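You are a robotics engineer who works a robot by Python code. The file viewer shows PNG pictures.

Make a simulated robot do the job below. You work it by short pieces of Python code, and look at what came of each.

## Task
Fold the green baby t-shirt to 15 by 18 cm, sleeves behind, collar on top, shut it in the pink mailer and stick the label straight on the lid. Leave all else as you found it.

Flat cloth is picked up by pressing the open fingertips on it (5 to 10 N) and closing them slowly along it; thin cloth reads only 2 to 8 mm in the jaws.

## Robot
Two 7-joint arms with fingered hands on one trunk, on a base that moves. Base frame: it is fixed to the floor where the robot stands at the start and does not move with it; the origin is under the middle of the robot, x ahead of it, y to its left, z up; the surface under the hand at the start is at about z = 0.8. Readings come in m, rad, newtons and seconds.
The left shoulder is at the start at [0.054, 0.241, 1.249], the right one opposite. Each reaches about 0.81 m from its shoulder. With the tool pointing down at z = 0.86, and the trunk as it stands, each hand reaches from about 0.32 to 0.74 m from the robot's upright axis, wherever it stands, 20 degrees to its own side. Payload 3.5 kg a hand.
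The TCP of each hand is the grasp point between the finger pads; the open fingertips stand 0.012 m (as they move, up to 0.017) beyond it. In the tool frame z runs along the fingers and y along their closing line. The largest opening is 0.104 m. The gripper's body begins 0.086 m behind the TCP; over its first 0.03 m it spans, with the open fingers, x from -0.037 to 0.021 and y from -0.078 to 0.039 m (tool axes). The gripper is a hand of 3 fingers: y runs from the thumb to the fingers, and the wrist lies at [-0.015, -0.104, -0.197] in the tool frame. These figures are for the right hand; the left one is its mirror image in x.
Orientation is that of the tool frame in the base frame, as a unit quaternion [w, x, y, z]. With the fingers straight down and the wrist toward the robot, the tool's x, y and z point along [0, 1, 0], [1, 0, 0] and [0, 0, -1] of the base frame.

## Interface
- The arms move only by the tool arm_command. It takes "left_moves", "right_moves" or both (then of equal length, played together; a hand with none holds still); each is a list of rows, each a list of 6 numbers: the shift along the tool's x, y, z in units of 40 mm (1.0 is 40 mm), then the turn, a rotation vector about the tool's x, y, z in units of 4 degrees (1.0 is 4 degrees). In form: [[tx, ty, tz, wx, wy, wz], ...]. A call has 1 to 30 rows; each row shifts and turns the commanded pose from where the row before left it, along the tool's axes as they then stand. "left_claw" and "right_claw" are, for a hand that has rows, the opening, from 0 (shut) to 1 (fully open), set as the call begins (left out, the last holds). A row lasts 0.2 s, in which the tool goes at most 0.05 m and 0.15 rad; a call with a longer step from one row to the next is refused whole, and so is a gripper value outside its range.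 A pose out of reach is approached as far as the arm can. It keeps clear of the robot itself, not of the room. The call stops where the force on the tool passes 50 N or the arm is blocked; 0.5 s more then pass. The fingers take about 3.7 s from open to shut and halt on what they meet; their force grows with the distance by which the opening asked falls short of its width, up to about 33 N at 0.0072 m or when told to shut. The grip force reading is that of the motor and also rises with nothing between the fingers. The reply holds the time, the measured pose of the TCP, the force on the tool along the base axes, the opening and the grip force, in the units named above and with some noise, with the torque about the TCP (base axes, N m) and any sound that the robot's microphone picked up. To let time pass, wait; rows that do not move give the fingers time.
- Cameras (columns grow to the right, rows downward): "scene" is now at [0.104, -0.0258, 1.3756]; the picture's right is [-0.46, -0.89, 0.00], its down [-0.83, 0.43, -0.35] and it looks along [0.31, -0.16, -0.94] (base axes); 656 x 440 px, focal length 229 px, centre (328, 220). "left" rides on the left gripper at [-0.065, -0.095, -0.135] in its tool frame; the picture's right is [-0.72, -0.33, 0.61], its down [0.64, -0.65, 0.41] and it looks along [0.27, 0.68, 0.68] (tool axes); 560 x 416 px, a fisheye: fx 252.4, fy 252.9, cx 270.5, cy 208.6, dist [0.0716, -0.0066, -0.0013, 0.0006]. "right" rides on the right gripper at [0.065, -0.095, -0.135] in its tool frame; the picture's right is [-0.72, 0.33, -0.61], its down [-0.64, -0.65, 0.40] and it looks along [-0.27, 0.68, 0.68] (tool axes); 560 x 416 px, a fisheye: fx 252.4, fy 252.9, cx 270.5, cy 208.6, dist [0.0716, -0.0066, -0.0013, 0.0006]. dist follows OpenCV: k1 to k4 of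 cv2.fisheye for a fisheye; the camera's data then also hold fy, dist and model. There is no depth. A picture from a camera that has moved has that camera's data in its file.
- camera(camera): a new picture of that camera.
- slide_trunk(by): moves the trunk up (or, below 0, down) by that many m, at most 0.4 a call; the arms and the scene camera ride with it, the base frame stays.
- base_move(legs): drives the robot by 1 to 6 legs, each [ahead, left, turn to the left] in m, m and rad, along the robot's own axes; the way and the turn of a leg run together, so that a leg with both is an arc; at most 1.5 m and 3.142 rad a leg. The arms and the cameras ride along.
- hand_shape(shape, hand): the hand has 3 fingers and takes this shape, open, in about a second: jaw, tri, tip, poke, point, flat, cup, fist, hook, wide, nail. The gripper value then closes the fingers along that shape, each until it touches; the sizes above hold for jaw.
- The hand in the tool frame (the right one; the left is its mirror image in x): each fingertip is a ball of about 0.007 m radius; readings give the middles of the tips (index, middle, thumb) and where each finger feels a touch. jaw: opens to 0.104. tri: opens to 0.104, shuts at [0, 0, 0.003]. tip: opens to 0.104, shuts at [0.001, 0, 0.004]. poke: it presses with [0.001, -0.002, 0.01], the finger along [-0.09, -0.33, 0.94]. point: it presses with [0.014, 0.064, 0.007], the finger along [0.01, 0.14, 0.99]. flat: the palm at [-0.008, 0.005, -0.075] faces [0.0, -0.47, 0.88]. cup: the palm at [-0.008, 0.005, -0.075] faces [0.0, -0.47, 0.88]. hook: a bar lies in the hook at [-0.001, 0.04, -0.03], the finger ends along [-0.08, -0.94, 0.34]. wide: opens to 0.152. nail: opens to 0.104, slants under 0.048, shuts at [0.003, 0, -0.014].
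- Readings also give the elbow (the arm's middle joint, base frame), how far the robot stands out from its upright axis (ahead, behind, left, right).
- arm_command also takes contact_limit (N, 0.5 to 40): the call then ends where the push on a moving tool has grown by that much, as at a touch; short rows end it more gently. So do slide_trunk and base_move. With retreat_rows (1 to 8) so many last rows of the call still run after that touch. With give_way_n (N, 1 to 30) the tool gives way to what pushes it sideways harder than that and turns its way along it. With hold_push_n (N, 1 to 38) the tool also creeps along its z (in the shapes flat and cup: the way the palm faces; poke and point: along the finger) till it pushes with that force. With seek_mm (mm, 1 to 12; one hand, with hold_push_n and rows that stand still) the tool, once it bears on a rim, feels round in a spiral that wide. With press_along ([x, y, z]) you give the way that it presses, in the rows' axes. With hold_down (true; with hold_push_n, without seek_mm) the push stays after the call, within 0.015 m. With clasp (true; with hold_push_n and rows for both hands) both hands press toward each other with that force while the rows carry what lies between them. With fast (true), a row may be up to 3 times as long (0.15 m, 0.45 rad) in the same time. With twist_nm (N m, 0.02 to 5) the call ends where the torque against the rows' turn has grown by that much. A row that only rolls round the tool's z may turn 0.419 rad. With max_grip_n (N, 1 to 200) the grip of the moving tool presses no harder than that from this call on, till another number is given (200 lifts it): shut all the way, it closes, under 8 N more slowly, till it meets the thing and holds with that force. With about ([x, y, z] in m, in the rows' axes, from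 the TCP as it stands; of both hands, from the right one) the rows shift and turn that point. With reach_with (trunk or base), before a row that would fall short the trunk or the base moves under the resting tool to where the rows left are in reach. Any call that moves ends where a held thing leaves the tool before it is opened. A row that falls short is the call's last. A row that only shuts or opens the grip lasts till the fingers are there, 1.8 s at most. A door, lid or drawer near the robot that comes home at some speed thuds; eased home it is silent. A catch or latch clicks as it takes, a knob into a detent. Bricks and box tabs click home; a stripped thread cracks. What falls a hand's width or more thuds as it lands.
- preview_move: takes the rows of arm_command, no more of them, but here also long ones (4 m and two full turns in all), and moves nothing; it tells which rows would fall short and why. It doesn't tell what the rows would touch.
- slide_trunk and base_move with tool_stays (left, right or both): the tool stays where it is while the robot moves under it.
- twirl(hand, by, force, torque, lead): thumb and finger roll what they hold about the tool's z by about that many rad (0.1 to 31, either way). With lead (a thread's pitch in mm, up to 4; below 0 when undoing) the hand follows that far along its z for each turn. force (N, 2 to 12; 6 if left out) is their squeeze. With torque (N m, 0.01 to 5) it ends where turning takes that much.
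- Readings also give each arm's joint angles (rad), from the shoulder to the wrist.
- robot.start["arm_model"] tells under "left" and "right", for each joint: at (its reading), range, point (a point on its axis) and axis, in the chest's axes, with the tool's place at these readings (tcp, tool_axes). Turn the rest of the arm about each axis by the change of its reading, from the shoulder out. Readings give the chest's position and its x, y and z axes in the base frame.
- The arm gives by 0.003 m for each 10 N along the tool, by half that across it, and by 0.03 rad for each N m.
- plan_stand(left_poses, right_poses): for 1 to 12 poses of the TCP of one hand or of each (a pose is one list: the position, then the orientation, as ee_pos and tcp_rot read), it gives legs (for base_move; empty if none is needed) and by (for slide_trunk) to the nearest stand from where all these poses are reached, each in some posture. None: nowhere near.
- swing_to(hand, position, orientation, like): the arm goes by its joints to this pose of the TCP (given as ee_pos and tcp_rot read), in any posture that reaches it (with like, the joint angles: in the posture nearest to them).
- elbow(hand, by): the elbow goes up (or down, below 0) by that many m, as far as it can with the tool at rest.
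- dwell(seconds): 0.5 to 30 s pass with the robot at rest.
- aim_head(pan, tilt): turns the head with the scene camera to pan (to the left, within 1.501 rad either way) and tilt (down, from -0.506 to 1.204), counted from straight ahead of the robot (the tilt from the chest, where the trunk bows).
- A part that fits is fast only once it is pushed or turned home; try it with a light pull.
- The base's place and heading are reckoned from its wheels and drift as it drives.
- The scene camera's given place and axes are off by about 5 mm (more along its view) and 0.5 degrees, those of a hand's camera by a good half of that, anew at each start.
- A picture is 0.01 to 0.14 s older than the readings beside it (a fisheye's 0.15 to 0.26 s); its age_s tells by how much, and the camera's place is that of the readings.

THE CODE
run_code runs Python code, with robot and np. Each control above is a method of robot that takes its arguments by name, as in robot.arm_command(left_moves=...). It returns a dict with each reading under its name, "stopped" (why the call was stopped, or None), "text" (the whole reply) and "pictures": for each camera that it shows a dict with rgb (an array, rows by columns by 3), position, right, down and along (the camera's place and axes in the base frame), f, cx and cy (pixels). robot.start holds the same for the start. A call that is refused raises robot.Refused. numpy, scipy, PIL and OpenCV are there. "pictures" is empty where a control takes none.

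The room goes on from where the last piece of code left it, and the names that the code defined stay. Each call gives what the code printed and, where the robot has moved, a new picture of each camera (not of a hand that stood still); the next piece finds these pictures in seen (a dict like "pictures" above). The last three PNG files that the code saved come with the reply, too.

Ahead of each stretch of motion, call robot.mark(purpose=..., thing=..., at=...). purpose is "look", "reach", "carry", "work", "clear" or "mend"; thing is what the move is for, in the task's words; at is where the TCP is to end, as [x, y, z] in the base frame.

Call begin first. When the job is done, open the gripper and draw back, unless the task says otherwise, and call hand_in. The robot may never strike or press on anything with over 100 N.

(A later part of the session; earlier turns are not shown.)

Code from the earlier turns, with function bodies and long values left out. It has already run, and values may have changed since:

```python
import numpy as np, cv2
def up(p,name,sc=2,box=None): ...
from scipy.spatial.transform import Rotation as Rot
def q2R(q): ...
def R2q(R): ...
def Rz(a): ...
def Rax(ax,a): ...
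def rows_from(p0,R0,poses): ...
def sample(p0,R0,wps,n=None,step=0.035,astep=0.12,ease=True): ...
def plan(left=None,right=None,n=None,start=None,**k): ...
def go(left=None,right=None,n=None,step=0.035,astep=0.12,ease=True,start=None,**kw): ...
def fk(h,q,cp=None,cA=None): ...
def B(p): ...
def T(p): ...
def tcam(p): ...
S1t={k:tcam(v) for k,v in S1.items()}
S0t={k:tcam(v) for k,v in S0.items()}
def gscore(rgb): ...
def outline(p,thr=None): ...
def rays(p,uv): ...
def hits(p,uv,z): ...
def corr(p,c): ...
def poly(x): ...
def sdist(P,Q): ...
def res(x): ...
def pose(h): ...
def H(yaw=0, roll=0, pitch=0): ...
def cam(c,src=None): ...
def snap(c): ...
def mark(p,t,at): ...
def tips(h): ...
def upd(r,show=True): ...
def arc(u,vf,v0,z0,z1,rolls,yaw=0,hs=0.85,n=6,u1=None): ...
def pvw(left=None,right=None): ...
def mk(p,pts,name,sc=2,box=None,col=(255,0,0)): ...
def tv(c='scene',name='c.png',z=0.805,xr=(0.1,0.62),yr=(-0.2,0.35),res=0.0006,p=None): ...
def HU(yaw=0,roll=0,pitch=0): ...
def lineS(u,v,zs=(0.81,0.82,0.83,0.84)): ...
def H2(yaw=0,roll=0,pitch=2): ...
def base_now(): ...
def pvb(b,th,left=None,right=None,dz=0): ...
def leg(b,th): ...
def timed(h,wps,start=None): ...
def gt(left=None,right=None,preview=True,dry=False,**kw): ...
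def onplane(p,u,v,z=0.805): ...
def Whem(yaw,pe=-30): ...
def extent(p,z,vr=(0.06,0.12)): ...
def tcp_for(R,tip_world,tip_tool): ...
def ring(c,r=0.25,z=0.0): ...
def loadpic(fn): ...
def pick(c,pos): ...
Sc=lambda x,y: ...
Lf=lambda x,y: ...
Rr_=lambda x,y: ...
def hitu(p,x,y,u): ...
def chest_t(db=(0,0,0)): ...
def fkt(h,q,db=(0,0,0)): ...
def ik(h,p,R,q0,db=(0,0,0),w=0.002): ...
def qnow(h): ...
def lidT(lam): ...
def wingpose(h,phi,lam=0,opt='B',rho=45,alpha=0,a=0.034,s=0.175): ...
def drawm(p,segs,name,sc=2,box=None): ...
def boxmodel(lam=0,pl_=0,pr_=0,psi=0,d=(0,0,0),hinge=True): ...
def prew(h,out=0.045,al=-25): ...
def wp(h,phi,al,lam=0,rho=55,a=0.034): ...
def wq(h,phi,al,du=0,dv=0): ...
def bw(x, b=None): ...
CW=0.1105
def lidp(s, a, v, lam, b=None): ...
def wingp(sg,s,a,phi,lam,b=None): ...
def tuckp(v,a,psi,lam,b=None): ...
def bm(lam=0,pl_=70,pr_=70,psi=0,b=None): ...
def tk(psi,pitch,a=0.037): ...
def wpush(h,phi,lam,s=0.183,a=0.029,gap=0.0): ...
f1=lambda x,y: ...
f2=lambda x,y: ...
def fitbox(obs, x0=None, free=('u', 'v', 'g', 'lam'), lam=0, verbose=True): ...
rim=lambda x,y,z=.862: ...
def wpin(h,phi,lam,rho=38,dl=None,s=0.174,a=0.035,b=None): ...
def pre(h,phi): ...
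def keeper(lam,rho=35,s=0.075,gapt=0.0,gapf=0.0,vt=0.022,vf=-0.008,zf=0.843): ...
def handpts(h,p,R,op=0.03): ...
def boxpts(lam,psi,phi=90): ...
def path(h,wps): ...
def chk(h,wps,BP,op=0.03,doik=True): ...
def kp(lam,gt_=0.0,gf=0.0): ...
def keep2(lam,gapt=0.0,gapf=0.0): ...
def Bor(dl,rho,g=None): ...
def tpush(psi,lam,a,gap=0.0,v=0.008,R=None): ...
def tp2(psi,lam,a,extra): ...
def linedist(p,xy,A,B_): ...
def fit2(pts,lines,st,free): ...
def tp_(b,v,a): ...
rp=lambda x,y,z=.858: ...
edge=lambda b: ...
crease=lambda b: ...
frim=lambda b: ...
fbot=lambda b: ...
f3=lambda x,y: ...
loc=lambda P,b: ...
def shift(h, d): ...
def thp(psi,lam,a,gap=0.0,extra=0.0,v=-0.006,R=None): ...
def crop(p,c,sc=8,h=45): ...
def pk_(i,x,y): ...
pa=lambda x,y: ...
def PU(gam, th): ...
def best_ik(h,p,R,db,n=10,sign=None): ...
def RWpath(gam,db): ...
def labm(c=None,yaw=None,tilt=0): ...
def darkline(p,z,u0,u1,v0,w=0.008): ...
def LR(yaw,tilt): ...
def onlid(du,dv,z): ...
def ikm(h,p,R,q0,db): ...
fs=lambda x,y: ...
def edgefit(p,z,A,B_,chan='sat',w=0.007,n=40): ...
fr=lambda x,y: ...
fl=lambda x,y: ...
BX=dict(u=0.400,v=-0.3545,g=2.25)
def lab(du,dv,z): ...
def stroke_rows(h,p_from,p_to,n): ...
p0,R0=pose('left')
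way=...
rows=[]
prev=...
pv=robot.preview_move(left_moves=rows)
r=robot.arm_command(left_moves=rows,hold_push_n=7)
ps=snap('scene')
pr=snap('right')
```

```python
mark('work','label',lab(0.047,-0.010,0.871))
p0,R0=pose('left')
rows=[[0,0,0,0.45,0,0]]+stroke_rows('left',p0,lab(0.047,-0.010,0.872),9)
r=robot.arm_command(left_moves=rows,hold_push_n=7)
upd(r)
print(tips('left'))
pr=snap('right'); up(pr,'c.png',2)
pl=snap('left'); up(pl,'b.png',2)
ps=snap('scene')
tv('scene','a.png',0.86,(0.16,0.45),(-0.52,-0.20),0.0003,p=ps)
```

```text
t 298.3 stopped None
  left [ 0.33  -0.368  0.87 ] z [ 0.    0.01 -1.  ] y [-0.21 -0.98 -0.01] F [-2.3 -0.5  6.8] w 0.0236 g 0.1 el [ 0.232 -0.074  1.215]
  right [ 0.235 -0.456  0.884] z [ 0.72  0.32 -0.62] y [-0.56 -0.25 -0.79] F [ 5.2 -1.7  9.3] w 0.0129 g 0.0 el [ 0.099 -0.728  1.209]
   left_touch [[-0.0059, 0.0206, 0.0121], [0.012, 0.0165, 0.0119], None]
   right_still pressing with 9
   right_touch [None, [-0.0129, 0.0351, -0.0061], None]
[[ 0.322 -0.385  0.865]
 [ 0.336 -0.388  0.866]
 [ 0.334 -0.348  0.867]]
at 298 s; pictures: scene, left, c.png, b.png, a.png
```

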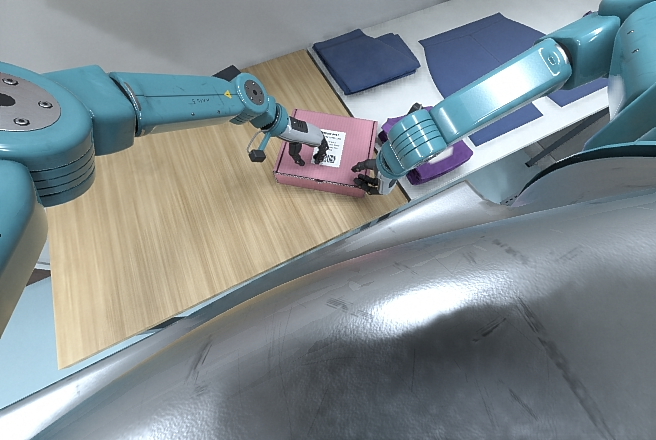

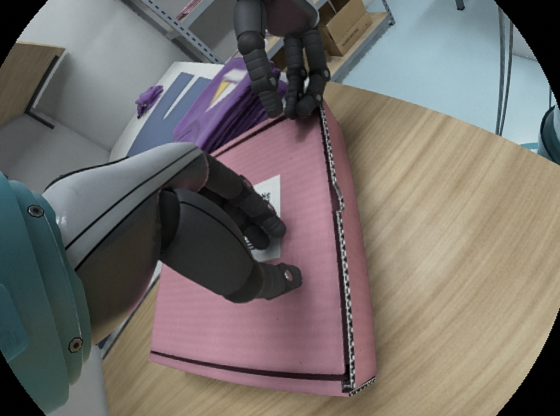

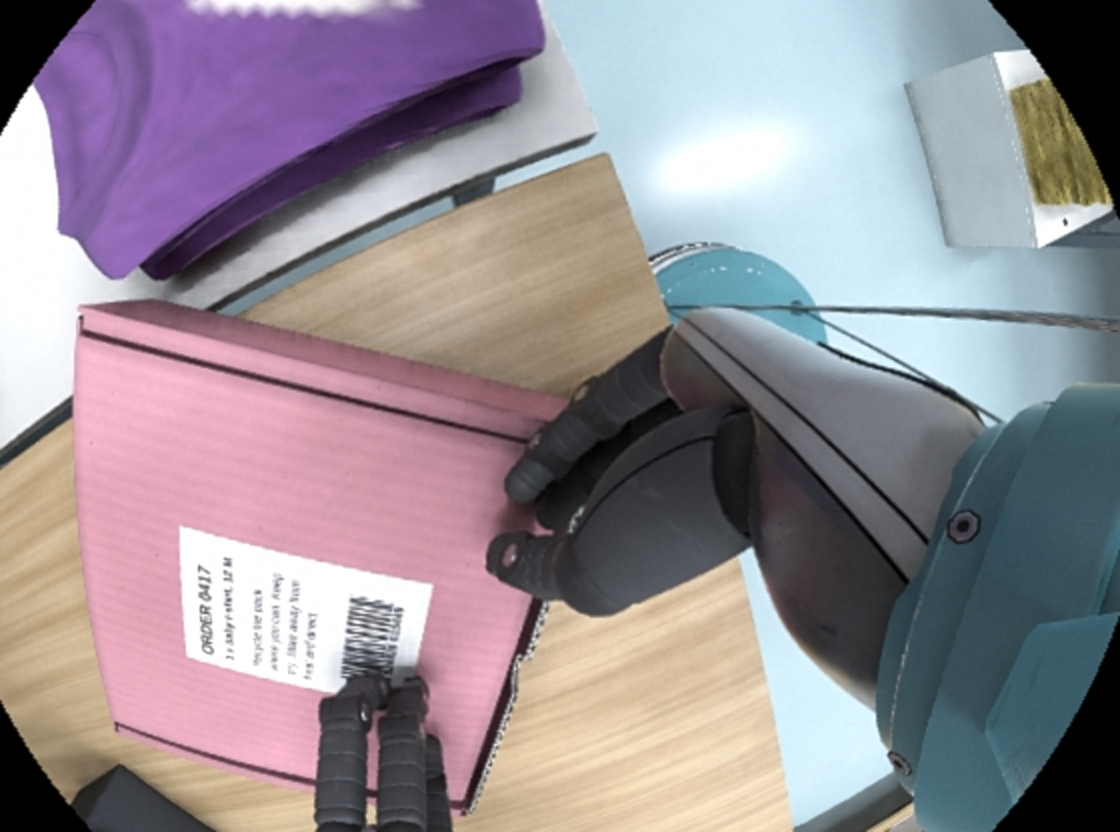

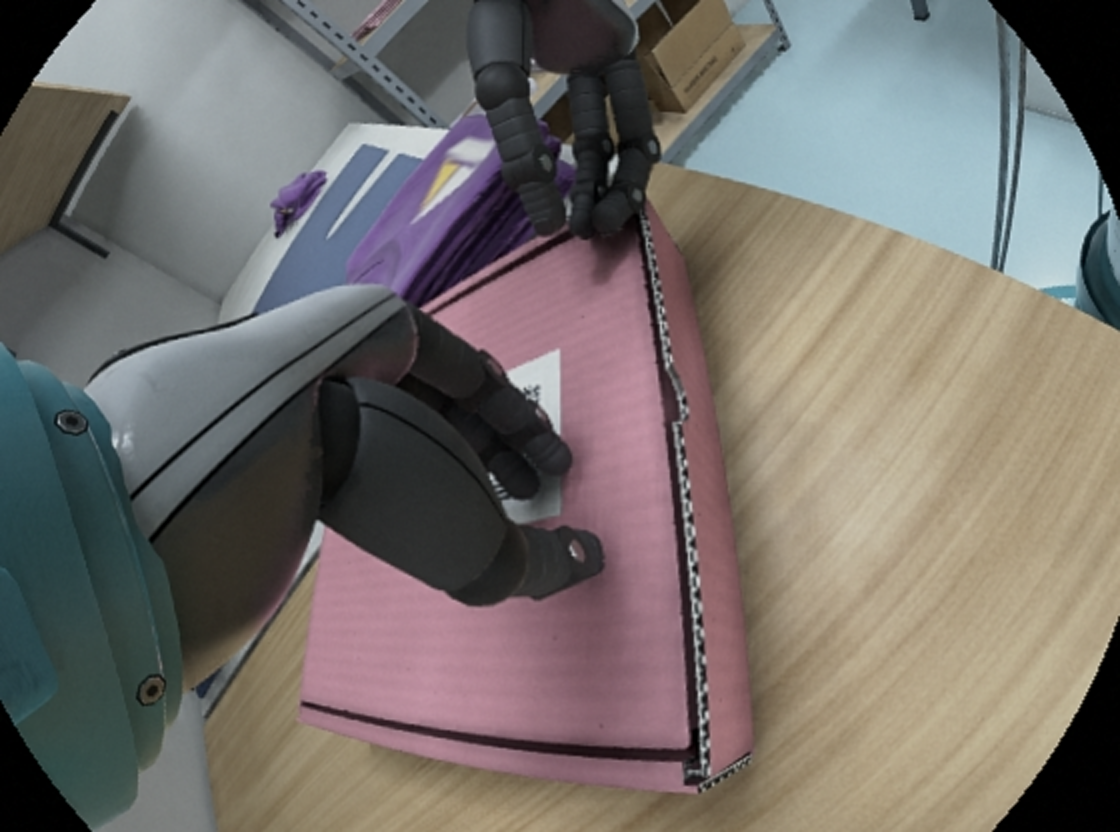

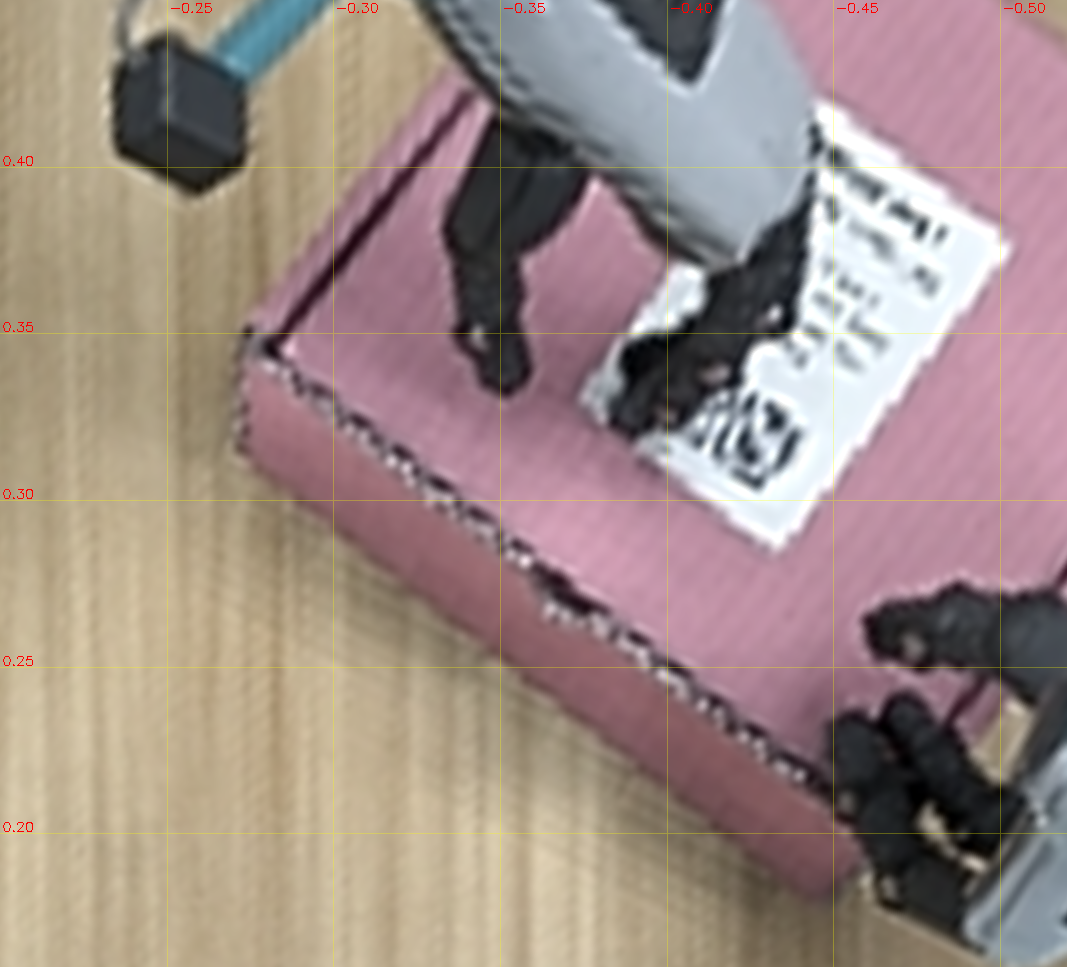

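```python
tv('scene','a.png',0.86,(0.10,0.62),(-0.72,-0.18),0.0005,p=ps)
p_start=robot.start['pictures']['scene']
tv('scene','b.png',0.80,(0.10,0.62),(-0.72,-0.18),0.0005,p=p_start)
tv('scene','c.png',0.80,(0.10,0.62),(-0.72,-0.18),0.0005,p=ps)
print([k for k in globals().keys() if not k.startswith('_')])
```

```text
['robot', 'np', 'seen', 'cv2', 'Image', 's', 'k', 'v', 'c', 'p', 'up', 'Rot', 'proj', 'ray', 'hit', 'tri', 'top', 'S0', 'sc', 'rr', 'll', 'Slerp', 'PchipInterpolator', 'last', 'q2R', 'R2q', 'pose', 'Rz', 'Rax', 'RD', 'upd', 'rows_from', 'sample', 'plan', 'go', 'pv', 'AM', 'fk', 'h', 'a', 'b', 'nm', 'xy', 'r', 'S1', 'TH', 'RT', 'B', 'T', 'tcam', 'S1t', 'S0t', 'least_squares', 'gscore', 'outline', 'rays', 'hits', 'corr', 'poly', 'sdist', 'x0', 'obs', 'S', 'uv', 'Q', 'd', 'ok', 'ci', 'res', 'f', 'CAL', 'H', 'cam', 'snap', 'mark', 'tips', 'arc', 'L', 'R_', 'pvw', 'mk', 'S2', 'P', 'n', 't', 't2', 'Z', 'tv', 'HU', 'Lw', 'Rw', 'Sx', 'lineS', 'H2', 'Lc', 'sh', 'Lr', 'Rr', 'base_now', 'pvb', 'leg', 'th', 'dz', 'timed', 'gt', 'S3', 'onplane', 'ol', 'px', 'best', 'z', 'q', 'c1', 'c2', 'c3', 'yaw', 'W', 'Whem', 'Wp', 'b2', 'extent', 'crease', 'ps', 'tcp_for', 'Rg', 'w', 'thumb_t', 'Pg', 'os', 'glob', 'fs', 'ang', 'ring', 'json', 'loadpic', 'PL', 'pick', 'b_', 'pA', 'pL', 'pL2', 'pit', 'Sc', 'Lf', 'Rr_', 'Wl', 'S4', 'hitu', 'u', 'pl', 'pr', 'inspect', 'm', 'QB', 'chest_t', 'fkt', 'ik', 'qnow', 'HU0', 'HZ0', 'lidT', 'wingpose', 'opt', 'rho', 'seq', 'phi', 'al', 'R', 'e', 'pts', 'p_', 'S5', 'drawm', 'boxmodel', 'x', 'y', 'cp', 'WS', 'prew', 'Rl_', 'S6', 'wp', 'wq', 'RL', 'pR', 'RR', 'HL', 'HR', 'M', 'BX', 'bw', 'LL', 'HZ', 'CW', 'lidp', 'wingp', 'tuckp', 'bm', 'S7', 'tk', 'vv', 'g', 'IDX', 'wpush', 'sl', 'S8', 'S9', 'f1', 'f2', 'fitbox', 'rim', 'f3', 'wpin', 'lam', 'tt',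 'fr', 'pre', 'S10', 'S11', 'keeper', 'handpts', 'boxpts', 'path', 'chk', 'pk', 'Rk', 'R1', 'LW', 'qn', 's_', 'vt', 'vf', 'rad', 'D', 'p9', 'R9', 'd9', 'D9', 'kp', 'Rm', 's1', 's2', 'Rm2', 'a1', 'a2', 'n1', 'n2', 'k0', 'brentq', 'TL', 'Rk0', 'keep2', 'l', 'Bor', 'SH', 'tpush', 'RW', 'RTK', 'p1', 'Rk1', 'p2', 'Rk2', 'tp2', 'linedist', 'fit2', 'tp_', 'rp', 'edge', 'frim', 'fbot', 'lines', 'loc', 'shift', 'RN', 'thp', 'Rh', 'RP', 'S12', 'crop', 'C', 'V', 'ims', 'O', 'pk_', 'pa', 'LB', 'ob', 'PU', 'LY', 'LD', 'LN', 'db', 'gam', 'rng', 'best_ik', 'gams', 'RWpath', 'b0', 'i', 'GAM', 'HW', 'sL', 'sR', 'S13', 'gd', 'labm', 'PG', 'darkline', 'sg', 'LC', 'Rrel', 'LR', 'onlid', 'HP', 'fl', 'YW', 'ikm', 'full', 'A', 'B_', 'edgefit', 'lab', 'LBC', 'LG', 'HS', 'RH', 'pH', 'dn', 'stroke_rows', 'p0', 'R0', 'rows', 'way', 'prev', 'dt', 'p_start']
at 298 s; pictures: a.png, b.png, c.png
```

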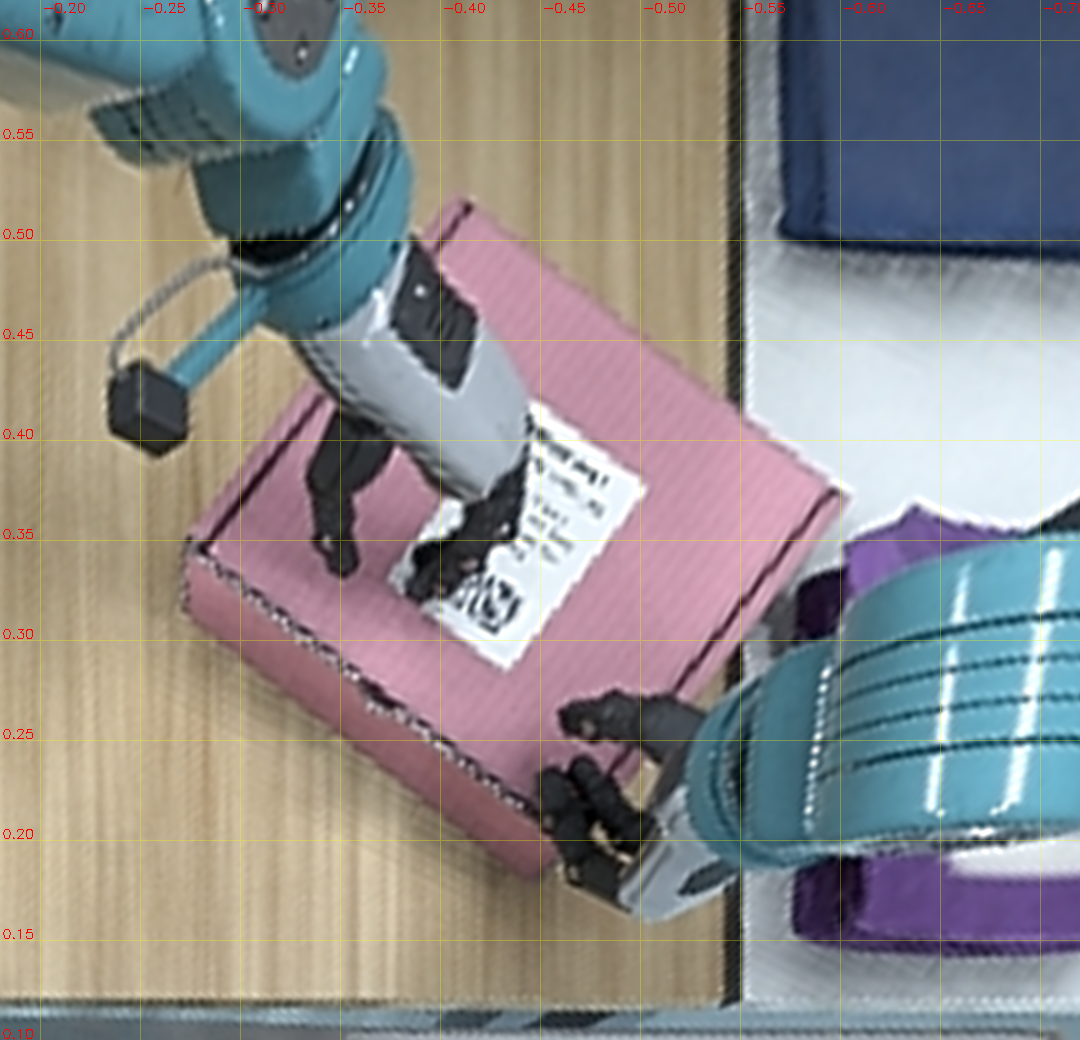

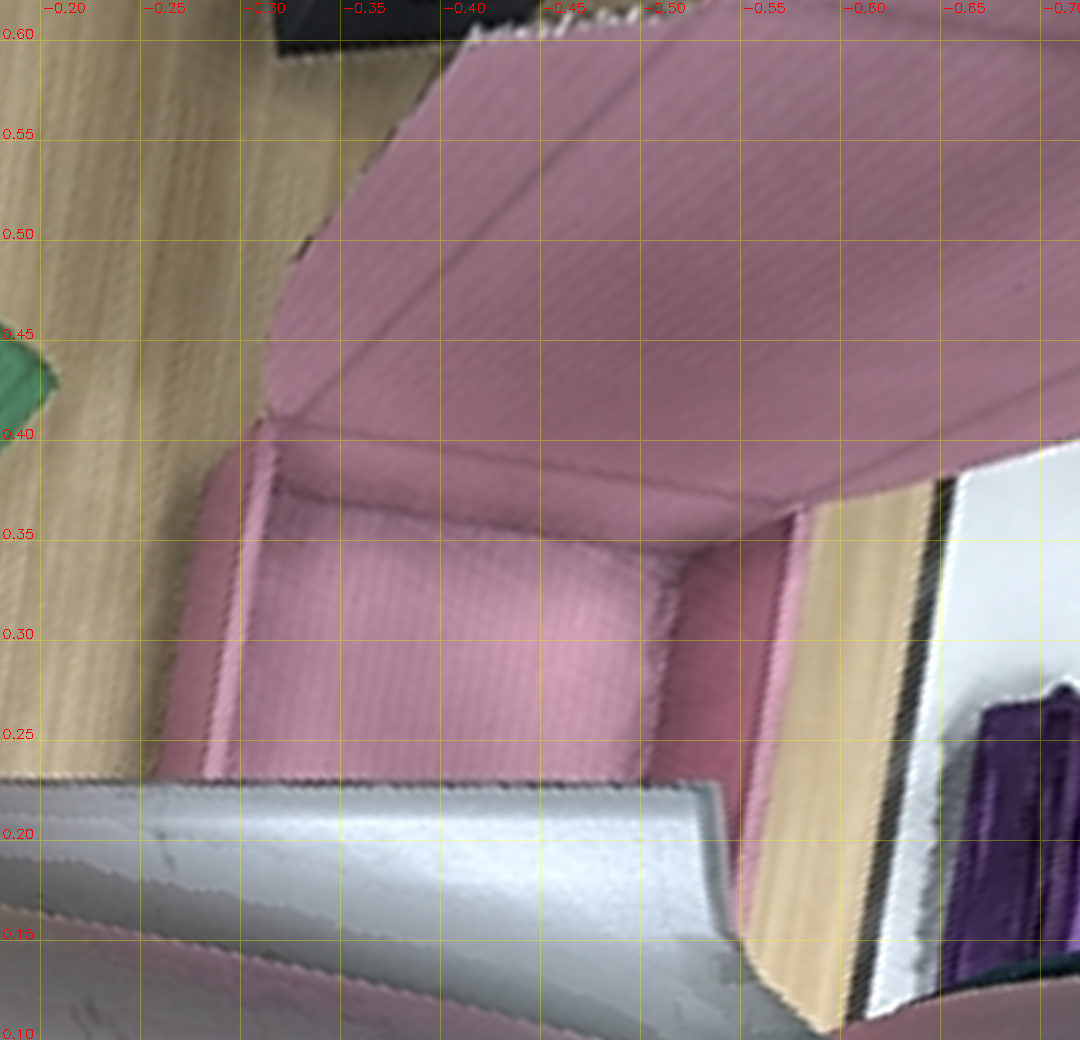

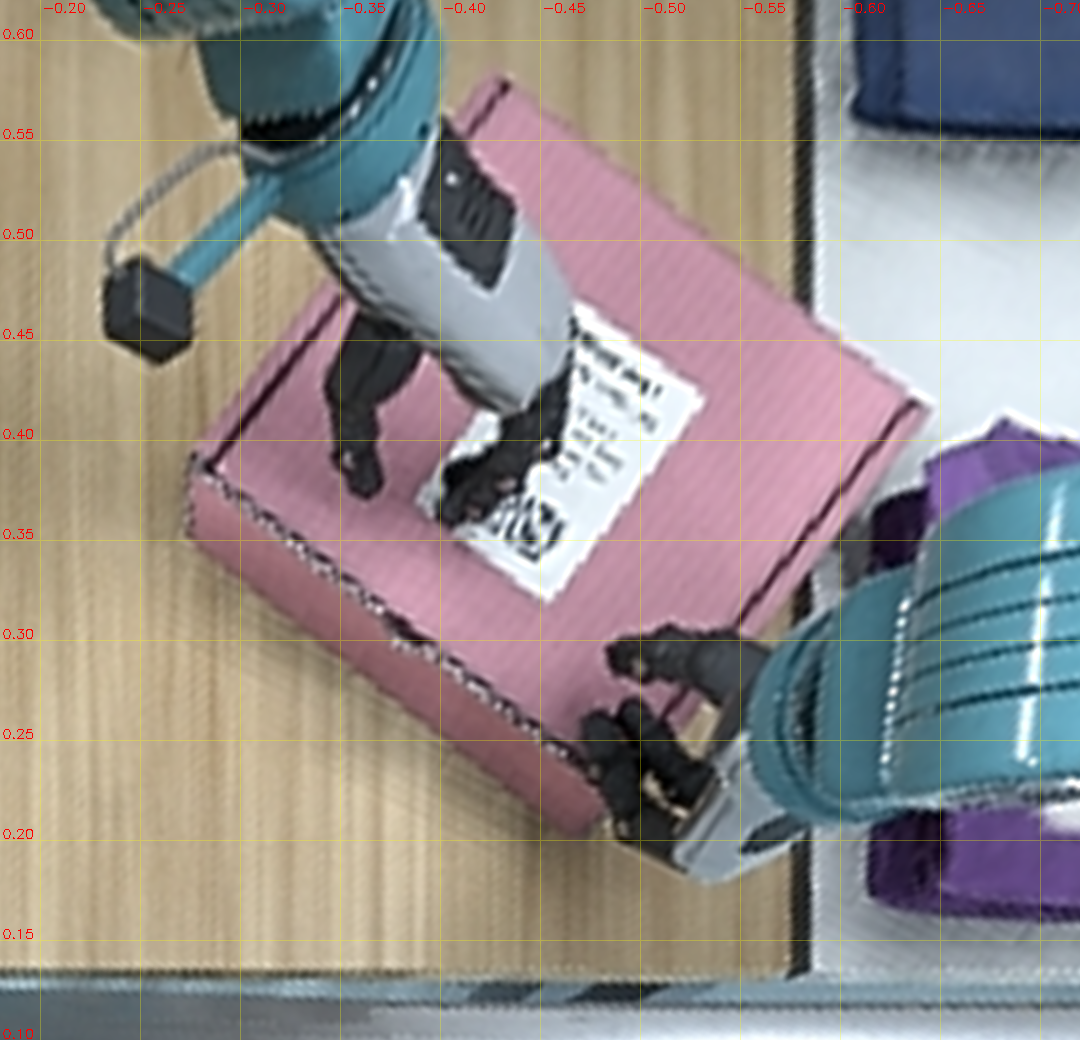

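```python
print('BX',BX,'CW',CW)
print(type(S0t), list(S0t.keys()) if isinstance(S0t,dict) else None, type(S1t), list(S1t.keys()) if isinstance(S1t,dict) else None)
def getp(S,c):
    return S[c] if c in S else S
for i,(S_,nm_) in enumerate([(S0t,'a.png'),(S1t,'b.png')]):
    tv('scene',nm_,0.86,(0.10,0.62),(-0.72,-0.18),0.0005,p=getp(S_,'scene'))
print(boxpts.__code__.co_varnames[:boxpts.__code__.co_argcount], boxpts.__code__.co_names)
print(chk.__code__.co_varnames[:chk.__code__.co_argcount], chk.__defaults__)
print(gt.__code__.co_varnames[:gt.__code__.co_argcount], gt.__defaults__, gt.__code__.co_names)
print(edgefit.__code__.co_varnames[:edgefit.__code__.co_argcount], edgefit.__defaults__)
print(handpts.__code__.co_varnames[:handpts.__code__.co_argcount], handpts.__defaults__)
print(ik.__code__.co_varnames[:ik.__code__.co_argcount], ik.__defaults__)
```

```text
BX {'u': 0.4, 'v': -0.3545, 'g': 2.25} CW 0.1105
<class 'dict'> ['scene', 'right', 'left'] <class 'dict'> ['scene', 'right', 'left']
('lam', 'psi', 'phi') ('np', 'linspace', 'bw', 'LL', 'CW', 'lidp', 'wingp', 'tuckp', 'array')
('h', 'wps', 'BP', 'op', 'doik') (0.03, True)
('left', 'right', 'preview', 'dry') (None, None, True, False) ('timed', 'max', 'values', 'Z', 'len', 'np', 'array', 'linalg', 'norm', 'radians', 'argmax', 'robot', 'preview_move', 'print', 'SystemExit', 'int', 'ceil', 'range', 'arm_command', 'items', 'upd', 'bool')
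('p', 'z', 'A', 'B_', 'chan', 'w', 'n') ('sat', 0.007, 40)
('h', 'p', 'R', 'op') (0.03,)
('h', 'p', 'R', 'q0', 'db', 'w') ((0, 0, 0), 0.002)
at 298 s; pictures: a.png, b.png
```

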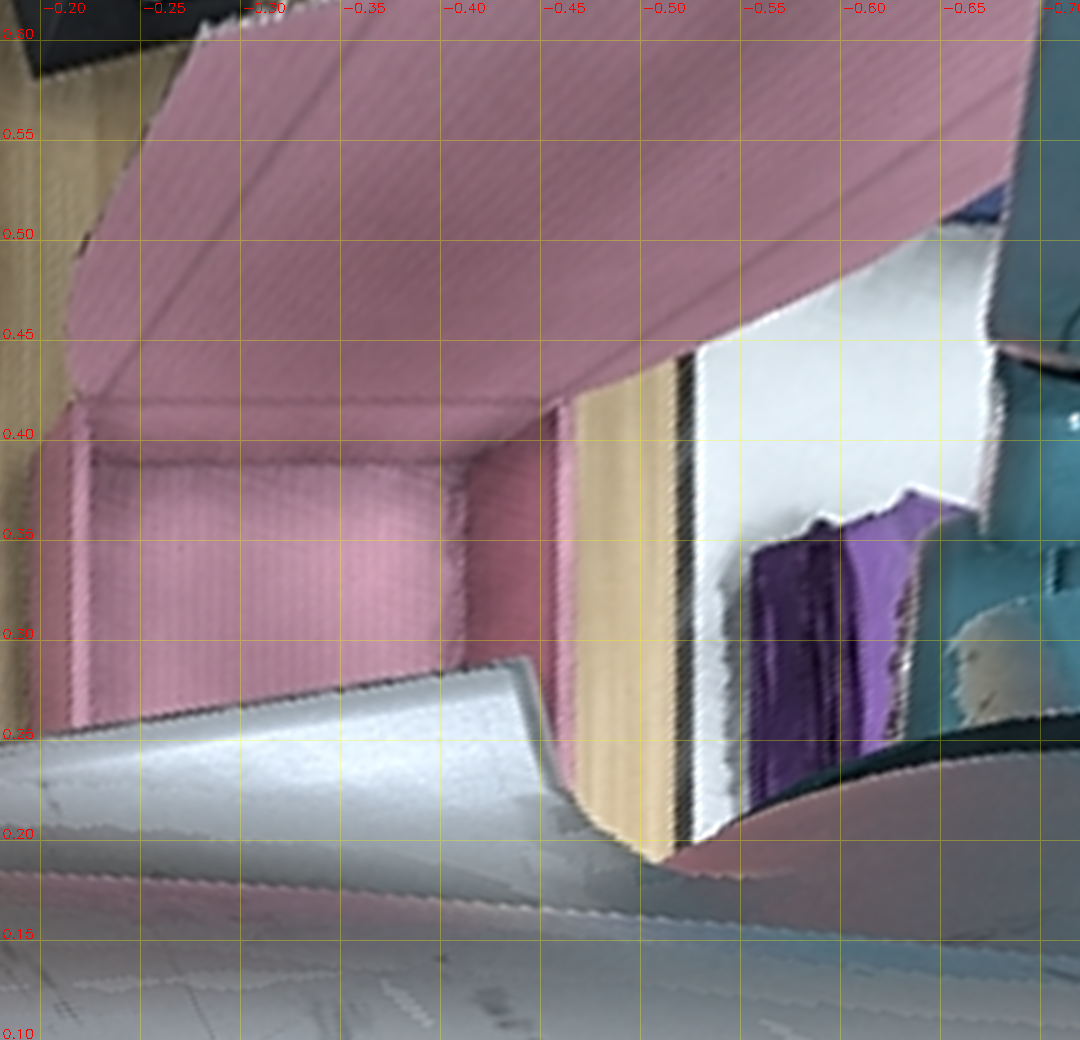

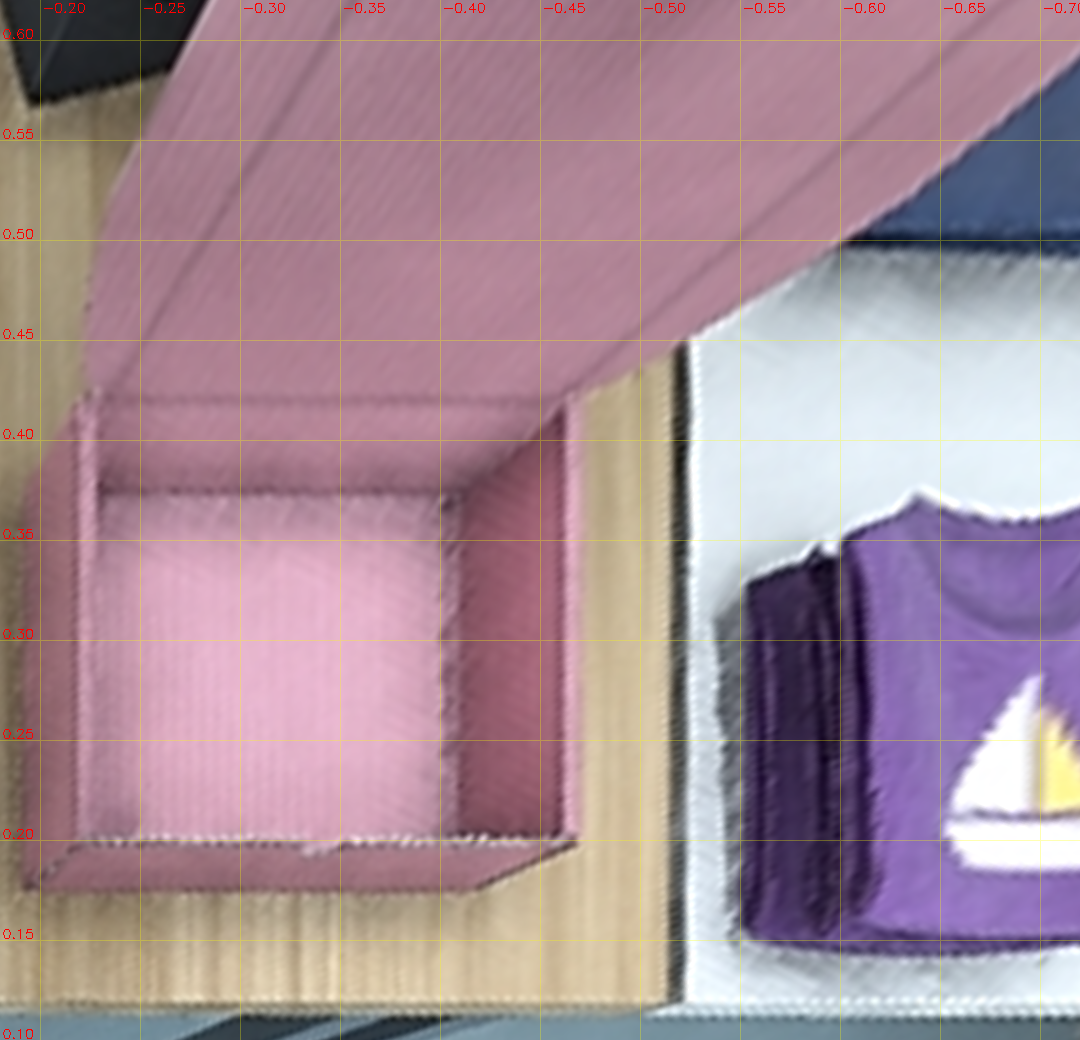

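```python
PV=np.array([0.2055,-0.455])
def rot2(a):
    a=np.radians(a); return np.array([[np.cos(a),-np.sin(a)],[np.sin(a),np.cos(a)]])
th0=tips('left')[2][:2].copy()
p0,R0=pose('left')
def arc_rows(a0,a1,n,R):
    out=[]
    A_=np.linspace(a0,a1,n+1)
    for i in range(n):
        d=(rot2(A_[i+1])-rot2(A_[i]))@(th0-PV)
        dt=R.T@np.array([d[0],d[1],0])/0.04
        out.append([float(dt[0]),float(dt[1]),float(dt[2]),0,0,0])
    return out
Rt=R0@Rot.from_rotvec([np.radians(-4),0,0]).as_matrix()
tilt=[[0,0,-0.02,-0.5,0,0],[0,0,-0.015,-0.5,0,0]]
print(robot.preview_move(left_moves=tilt+arc_rows(0,39,13,Rt))['text'][:300])
end=PV+rot2(38.7)@(th0-PV)+(p0[:2]-th0)
mark('mend','pink mailer',[end[0],end[1],0.871])
r=robot.arm_command(left_moves=tilt+arc_rows(0,6,3,Rt),hold_push_n=8)
upd(r)
print(tips('left'))
ps=snap('scene')
tv('scene','a.png',0.86,(0.10,0.62),(-0.72,-0.18),0.0005,p=ps)
```

```text
every row is in reach
left fingertips at the last pose, as now bent (base frame): [[0.17, -0.36, 0.865], [0.185, -0.366, 0.865], [0.189, -0.325, 0.864]]
t 299.8 stopped None
  left [ 0.32  -0.355  0.869] z [-0.01 -0.05 -1.  ] y [-0.21 -0.98  0.05] F [ 1.1 -3.1  7.3] w 0.0236 g 0.0 el [ 0.239 -0.046  1.215]
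  right [ 0.234 -0.456  0.885] z [ 0.72  0.32 -0.62] y [-0.56 -0.25 -0.79] F [ 2.9 -0.5 11. ] w 0.0132 g 0.0 el [ 0.098 -0.728  1.21 ]
   left_touch [None, None, [-0.0027, -0.0206, 0.0117]]
   right_still pressing with 9
   right_touch [None, [-0.0117, 0.037, -0.007], None]
[[ 0.31  -0.372  0.866]
 [ 0.326 -0.376  0.866]
 [ 0.325 -0.339  0.866]]
at 300 s; pictures: scene, left, a.png
```

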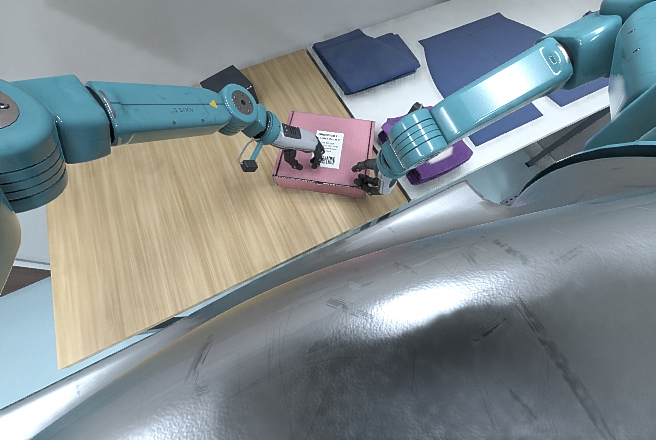

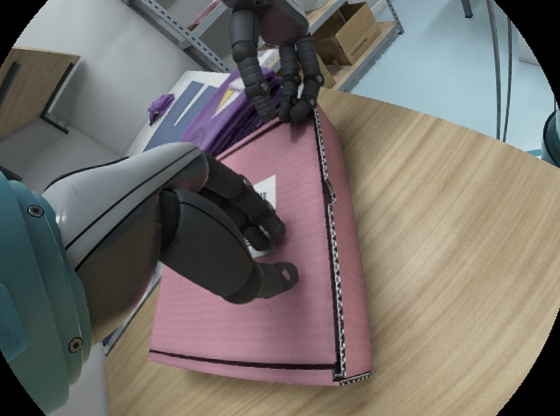

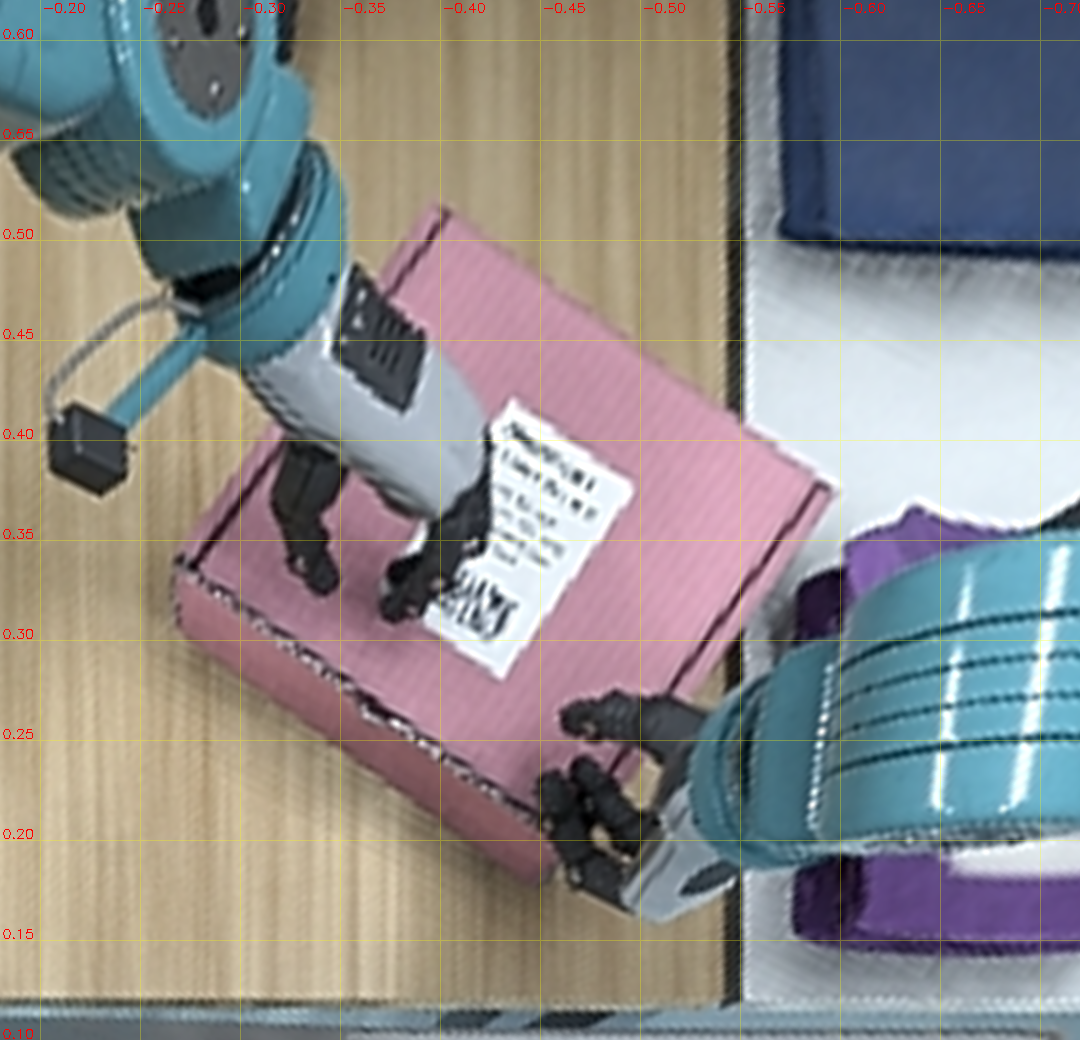

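```python
def boxpose(p,c0,g0):
    # fit the far, left and right top edges
    out={}
    Rb=rot2(g0); c0=np.array(c0)
    P_=lambda a,b: c0+Rb@np.array([a,b])
    return Rb,P_
p0,R0=pose('left')
r=robot.arm_command(left_moves=arc_rows(6,12,3,R0),hold_push_n=9)
upd(r)
print(tips('left'))
ps=snap('scene')
tv('scene','a.png',0.86,(0.10,0.62),(-0.72,-0.18),0.0005,p=ps)
```

```text
t 300.9 stopped None
  left [ 0.307 -0.343  0.869] z [-0.   -0.05 -1.  ] y [-0.21 -0.98  0.05] F [ 1.7 -2.4  8.1] w 0.0256 g 0.1 el [ 0.242 -0.033  1.225]
  right [ 0.234 -0.455  0.885] z [ 0.72  0.33 -0.62] y [-0.56 -0.25 -0.79] F [1.4 0.4 9. ] w 0.0137 g 0.1 el [ 0.099 -0.728  1.21 ]
   left_touch [None, None, [-0.0048, -0.0243, 0.0118]]
   right_still pressing with 9
   right_touch [None, [-0.0119, 0.0367, -0.0051], None]
[[ 0.296 -0.36   0.866]
 [ 0.313 -0.364  0.867]
 [ 0.311 -0.322  0.865]]
at 301 s; pictures: scene, left, a.png
```

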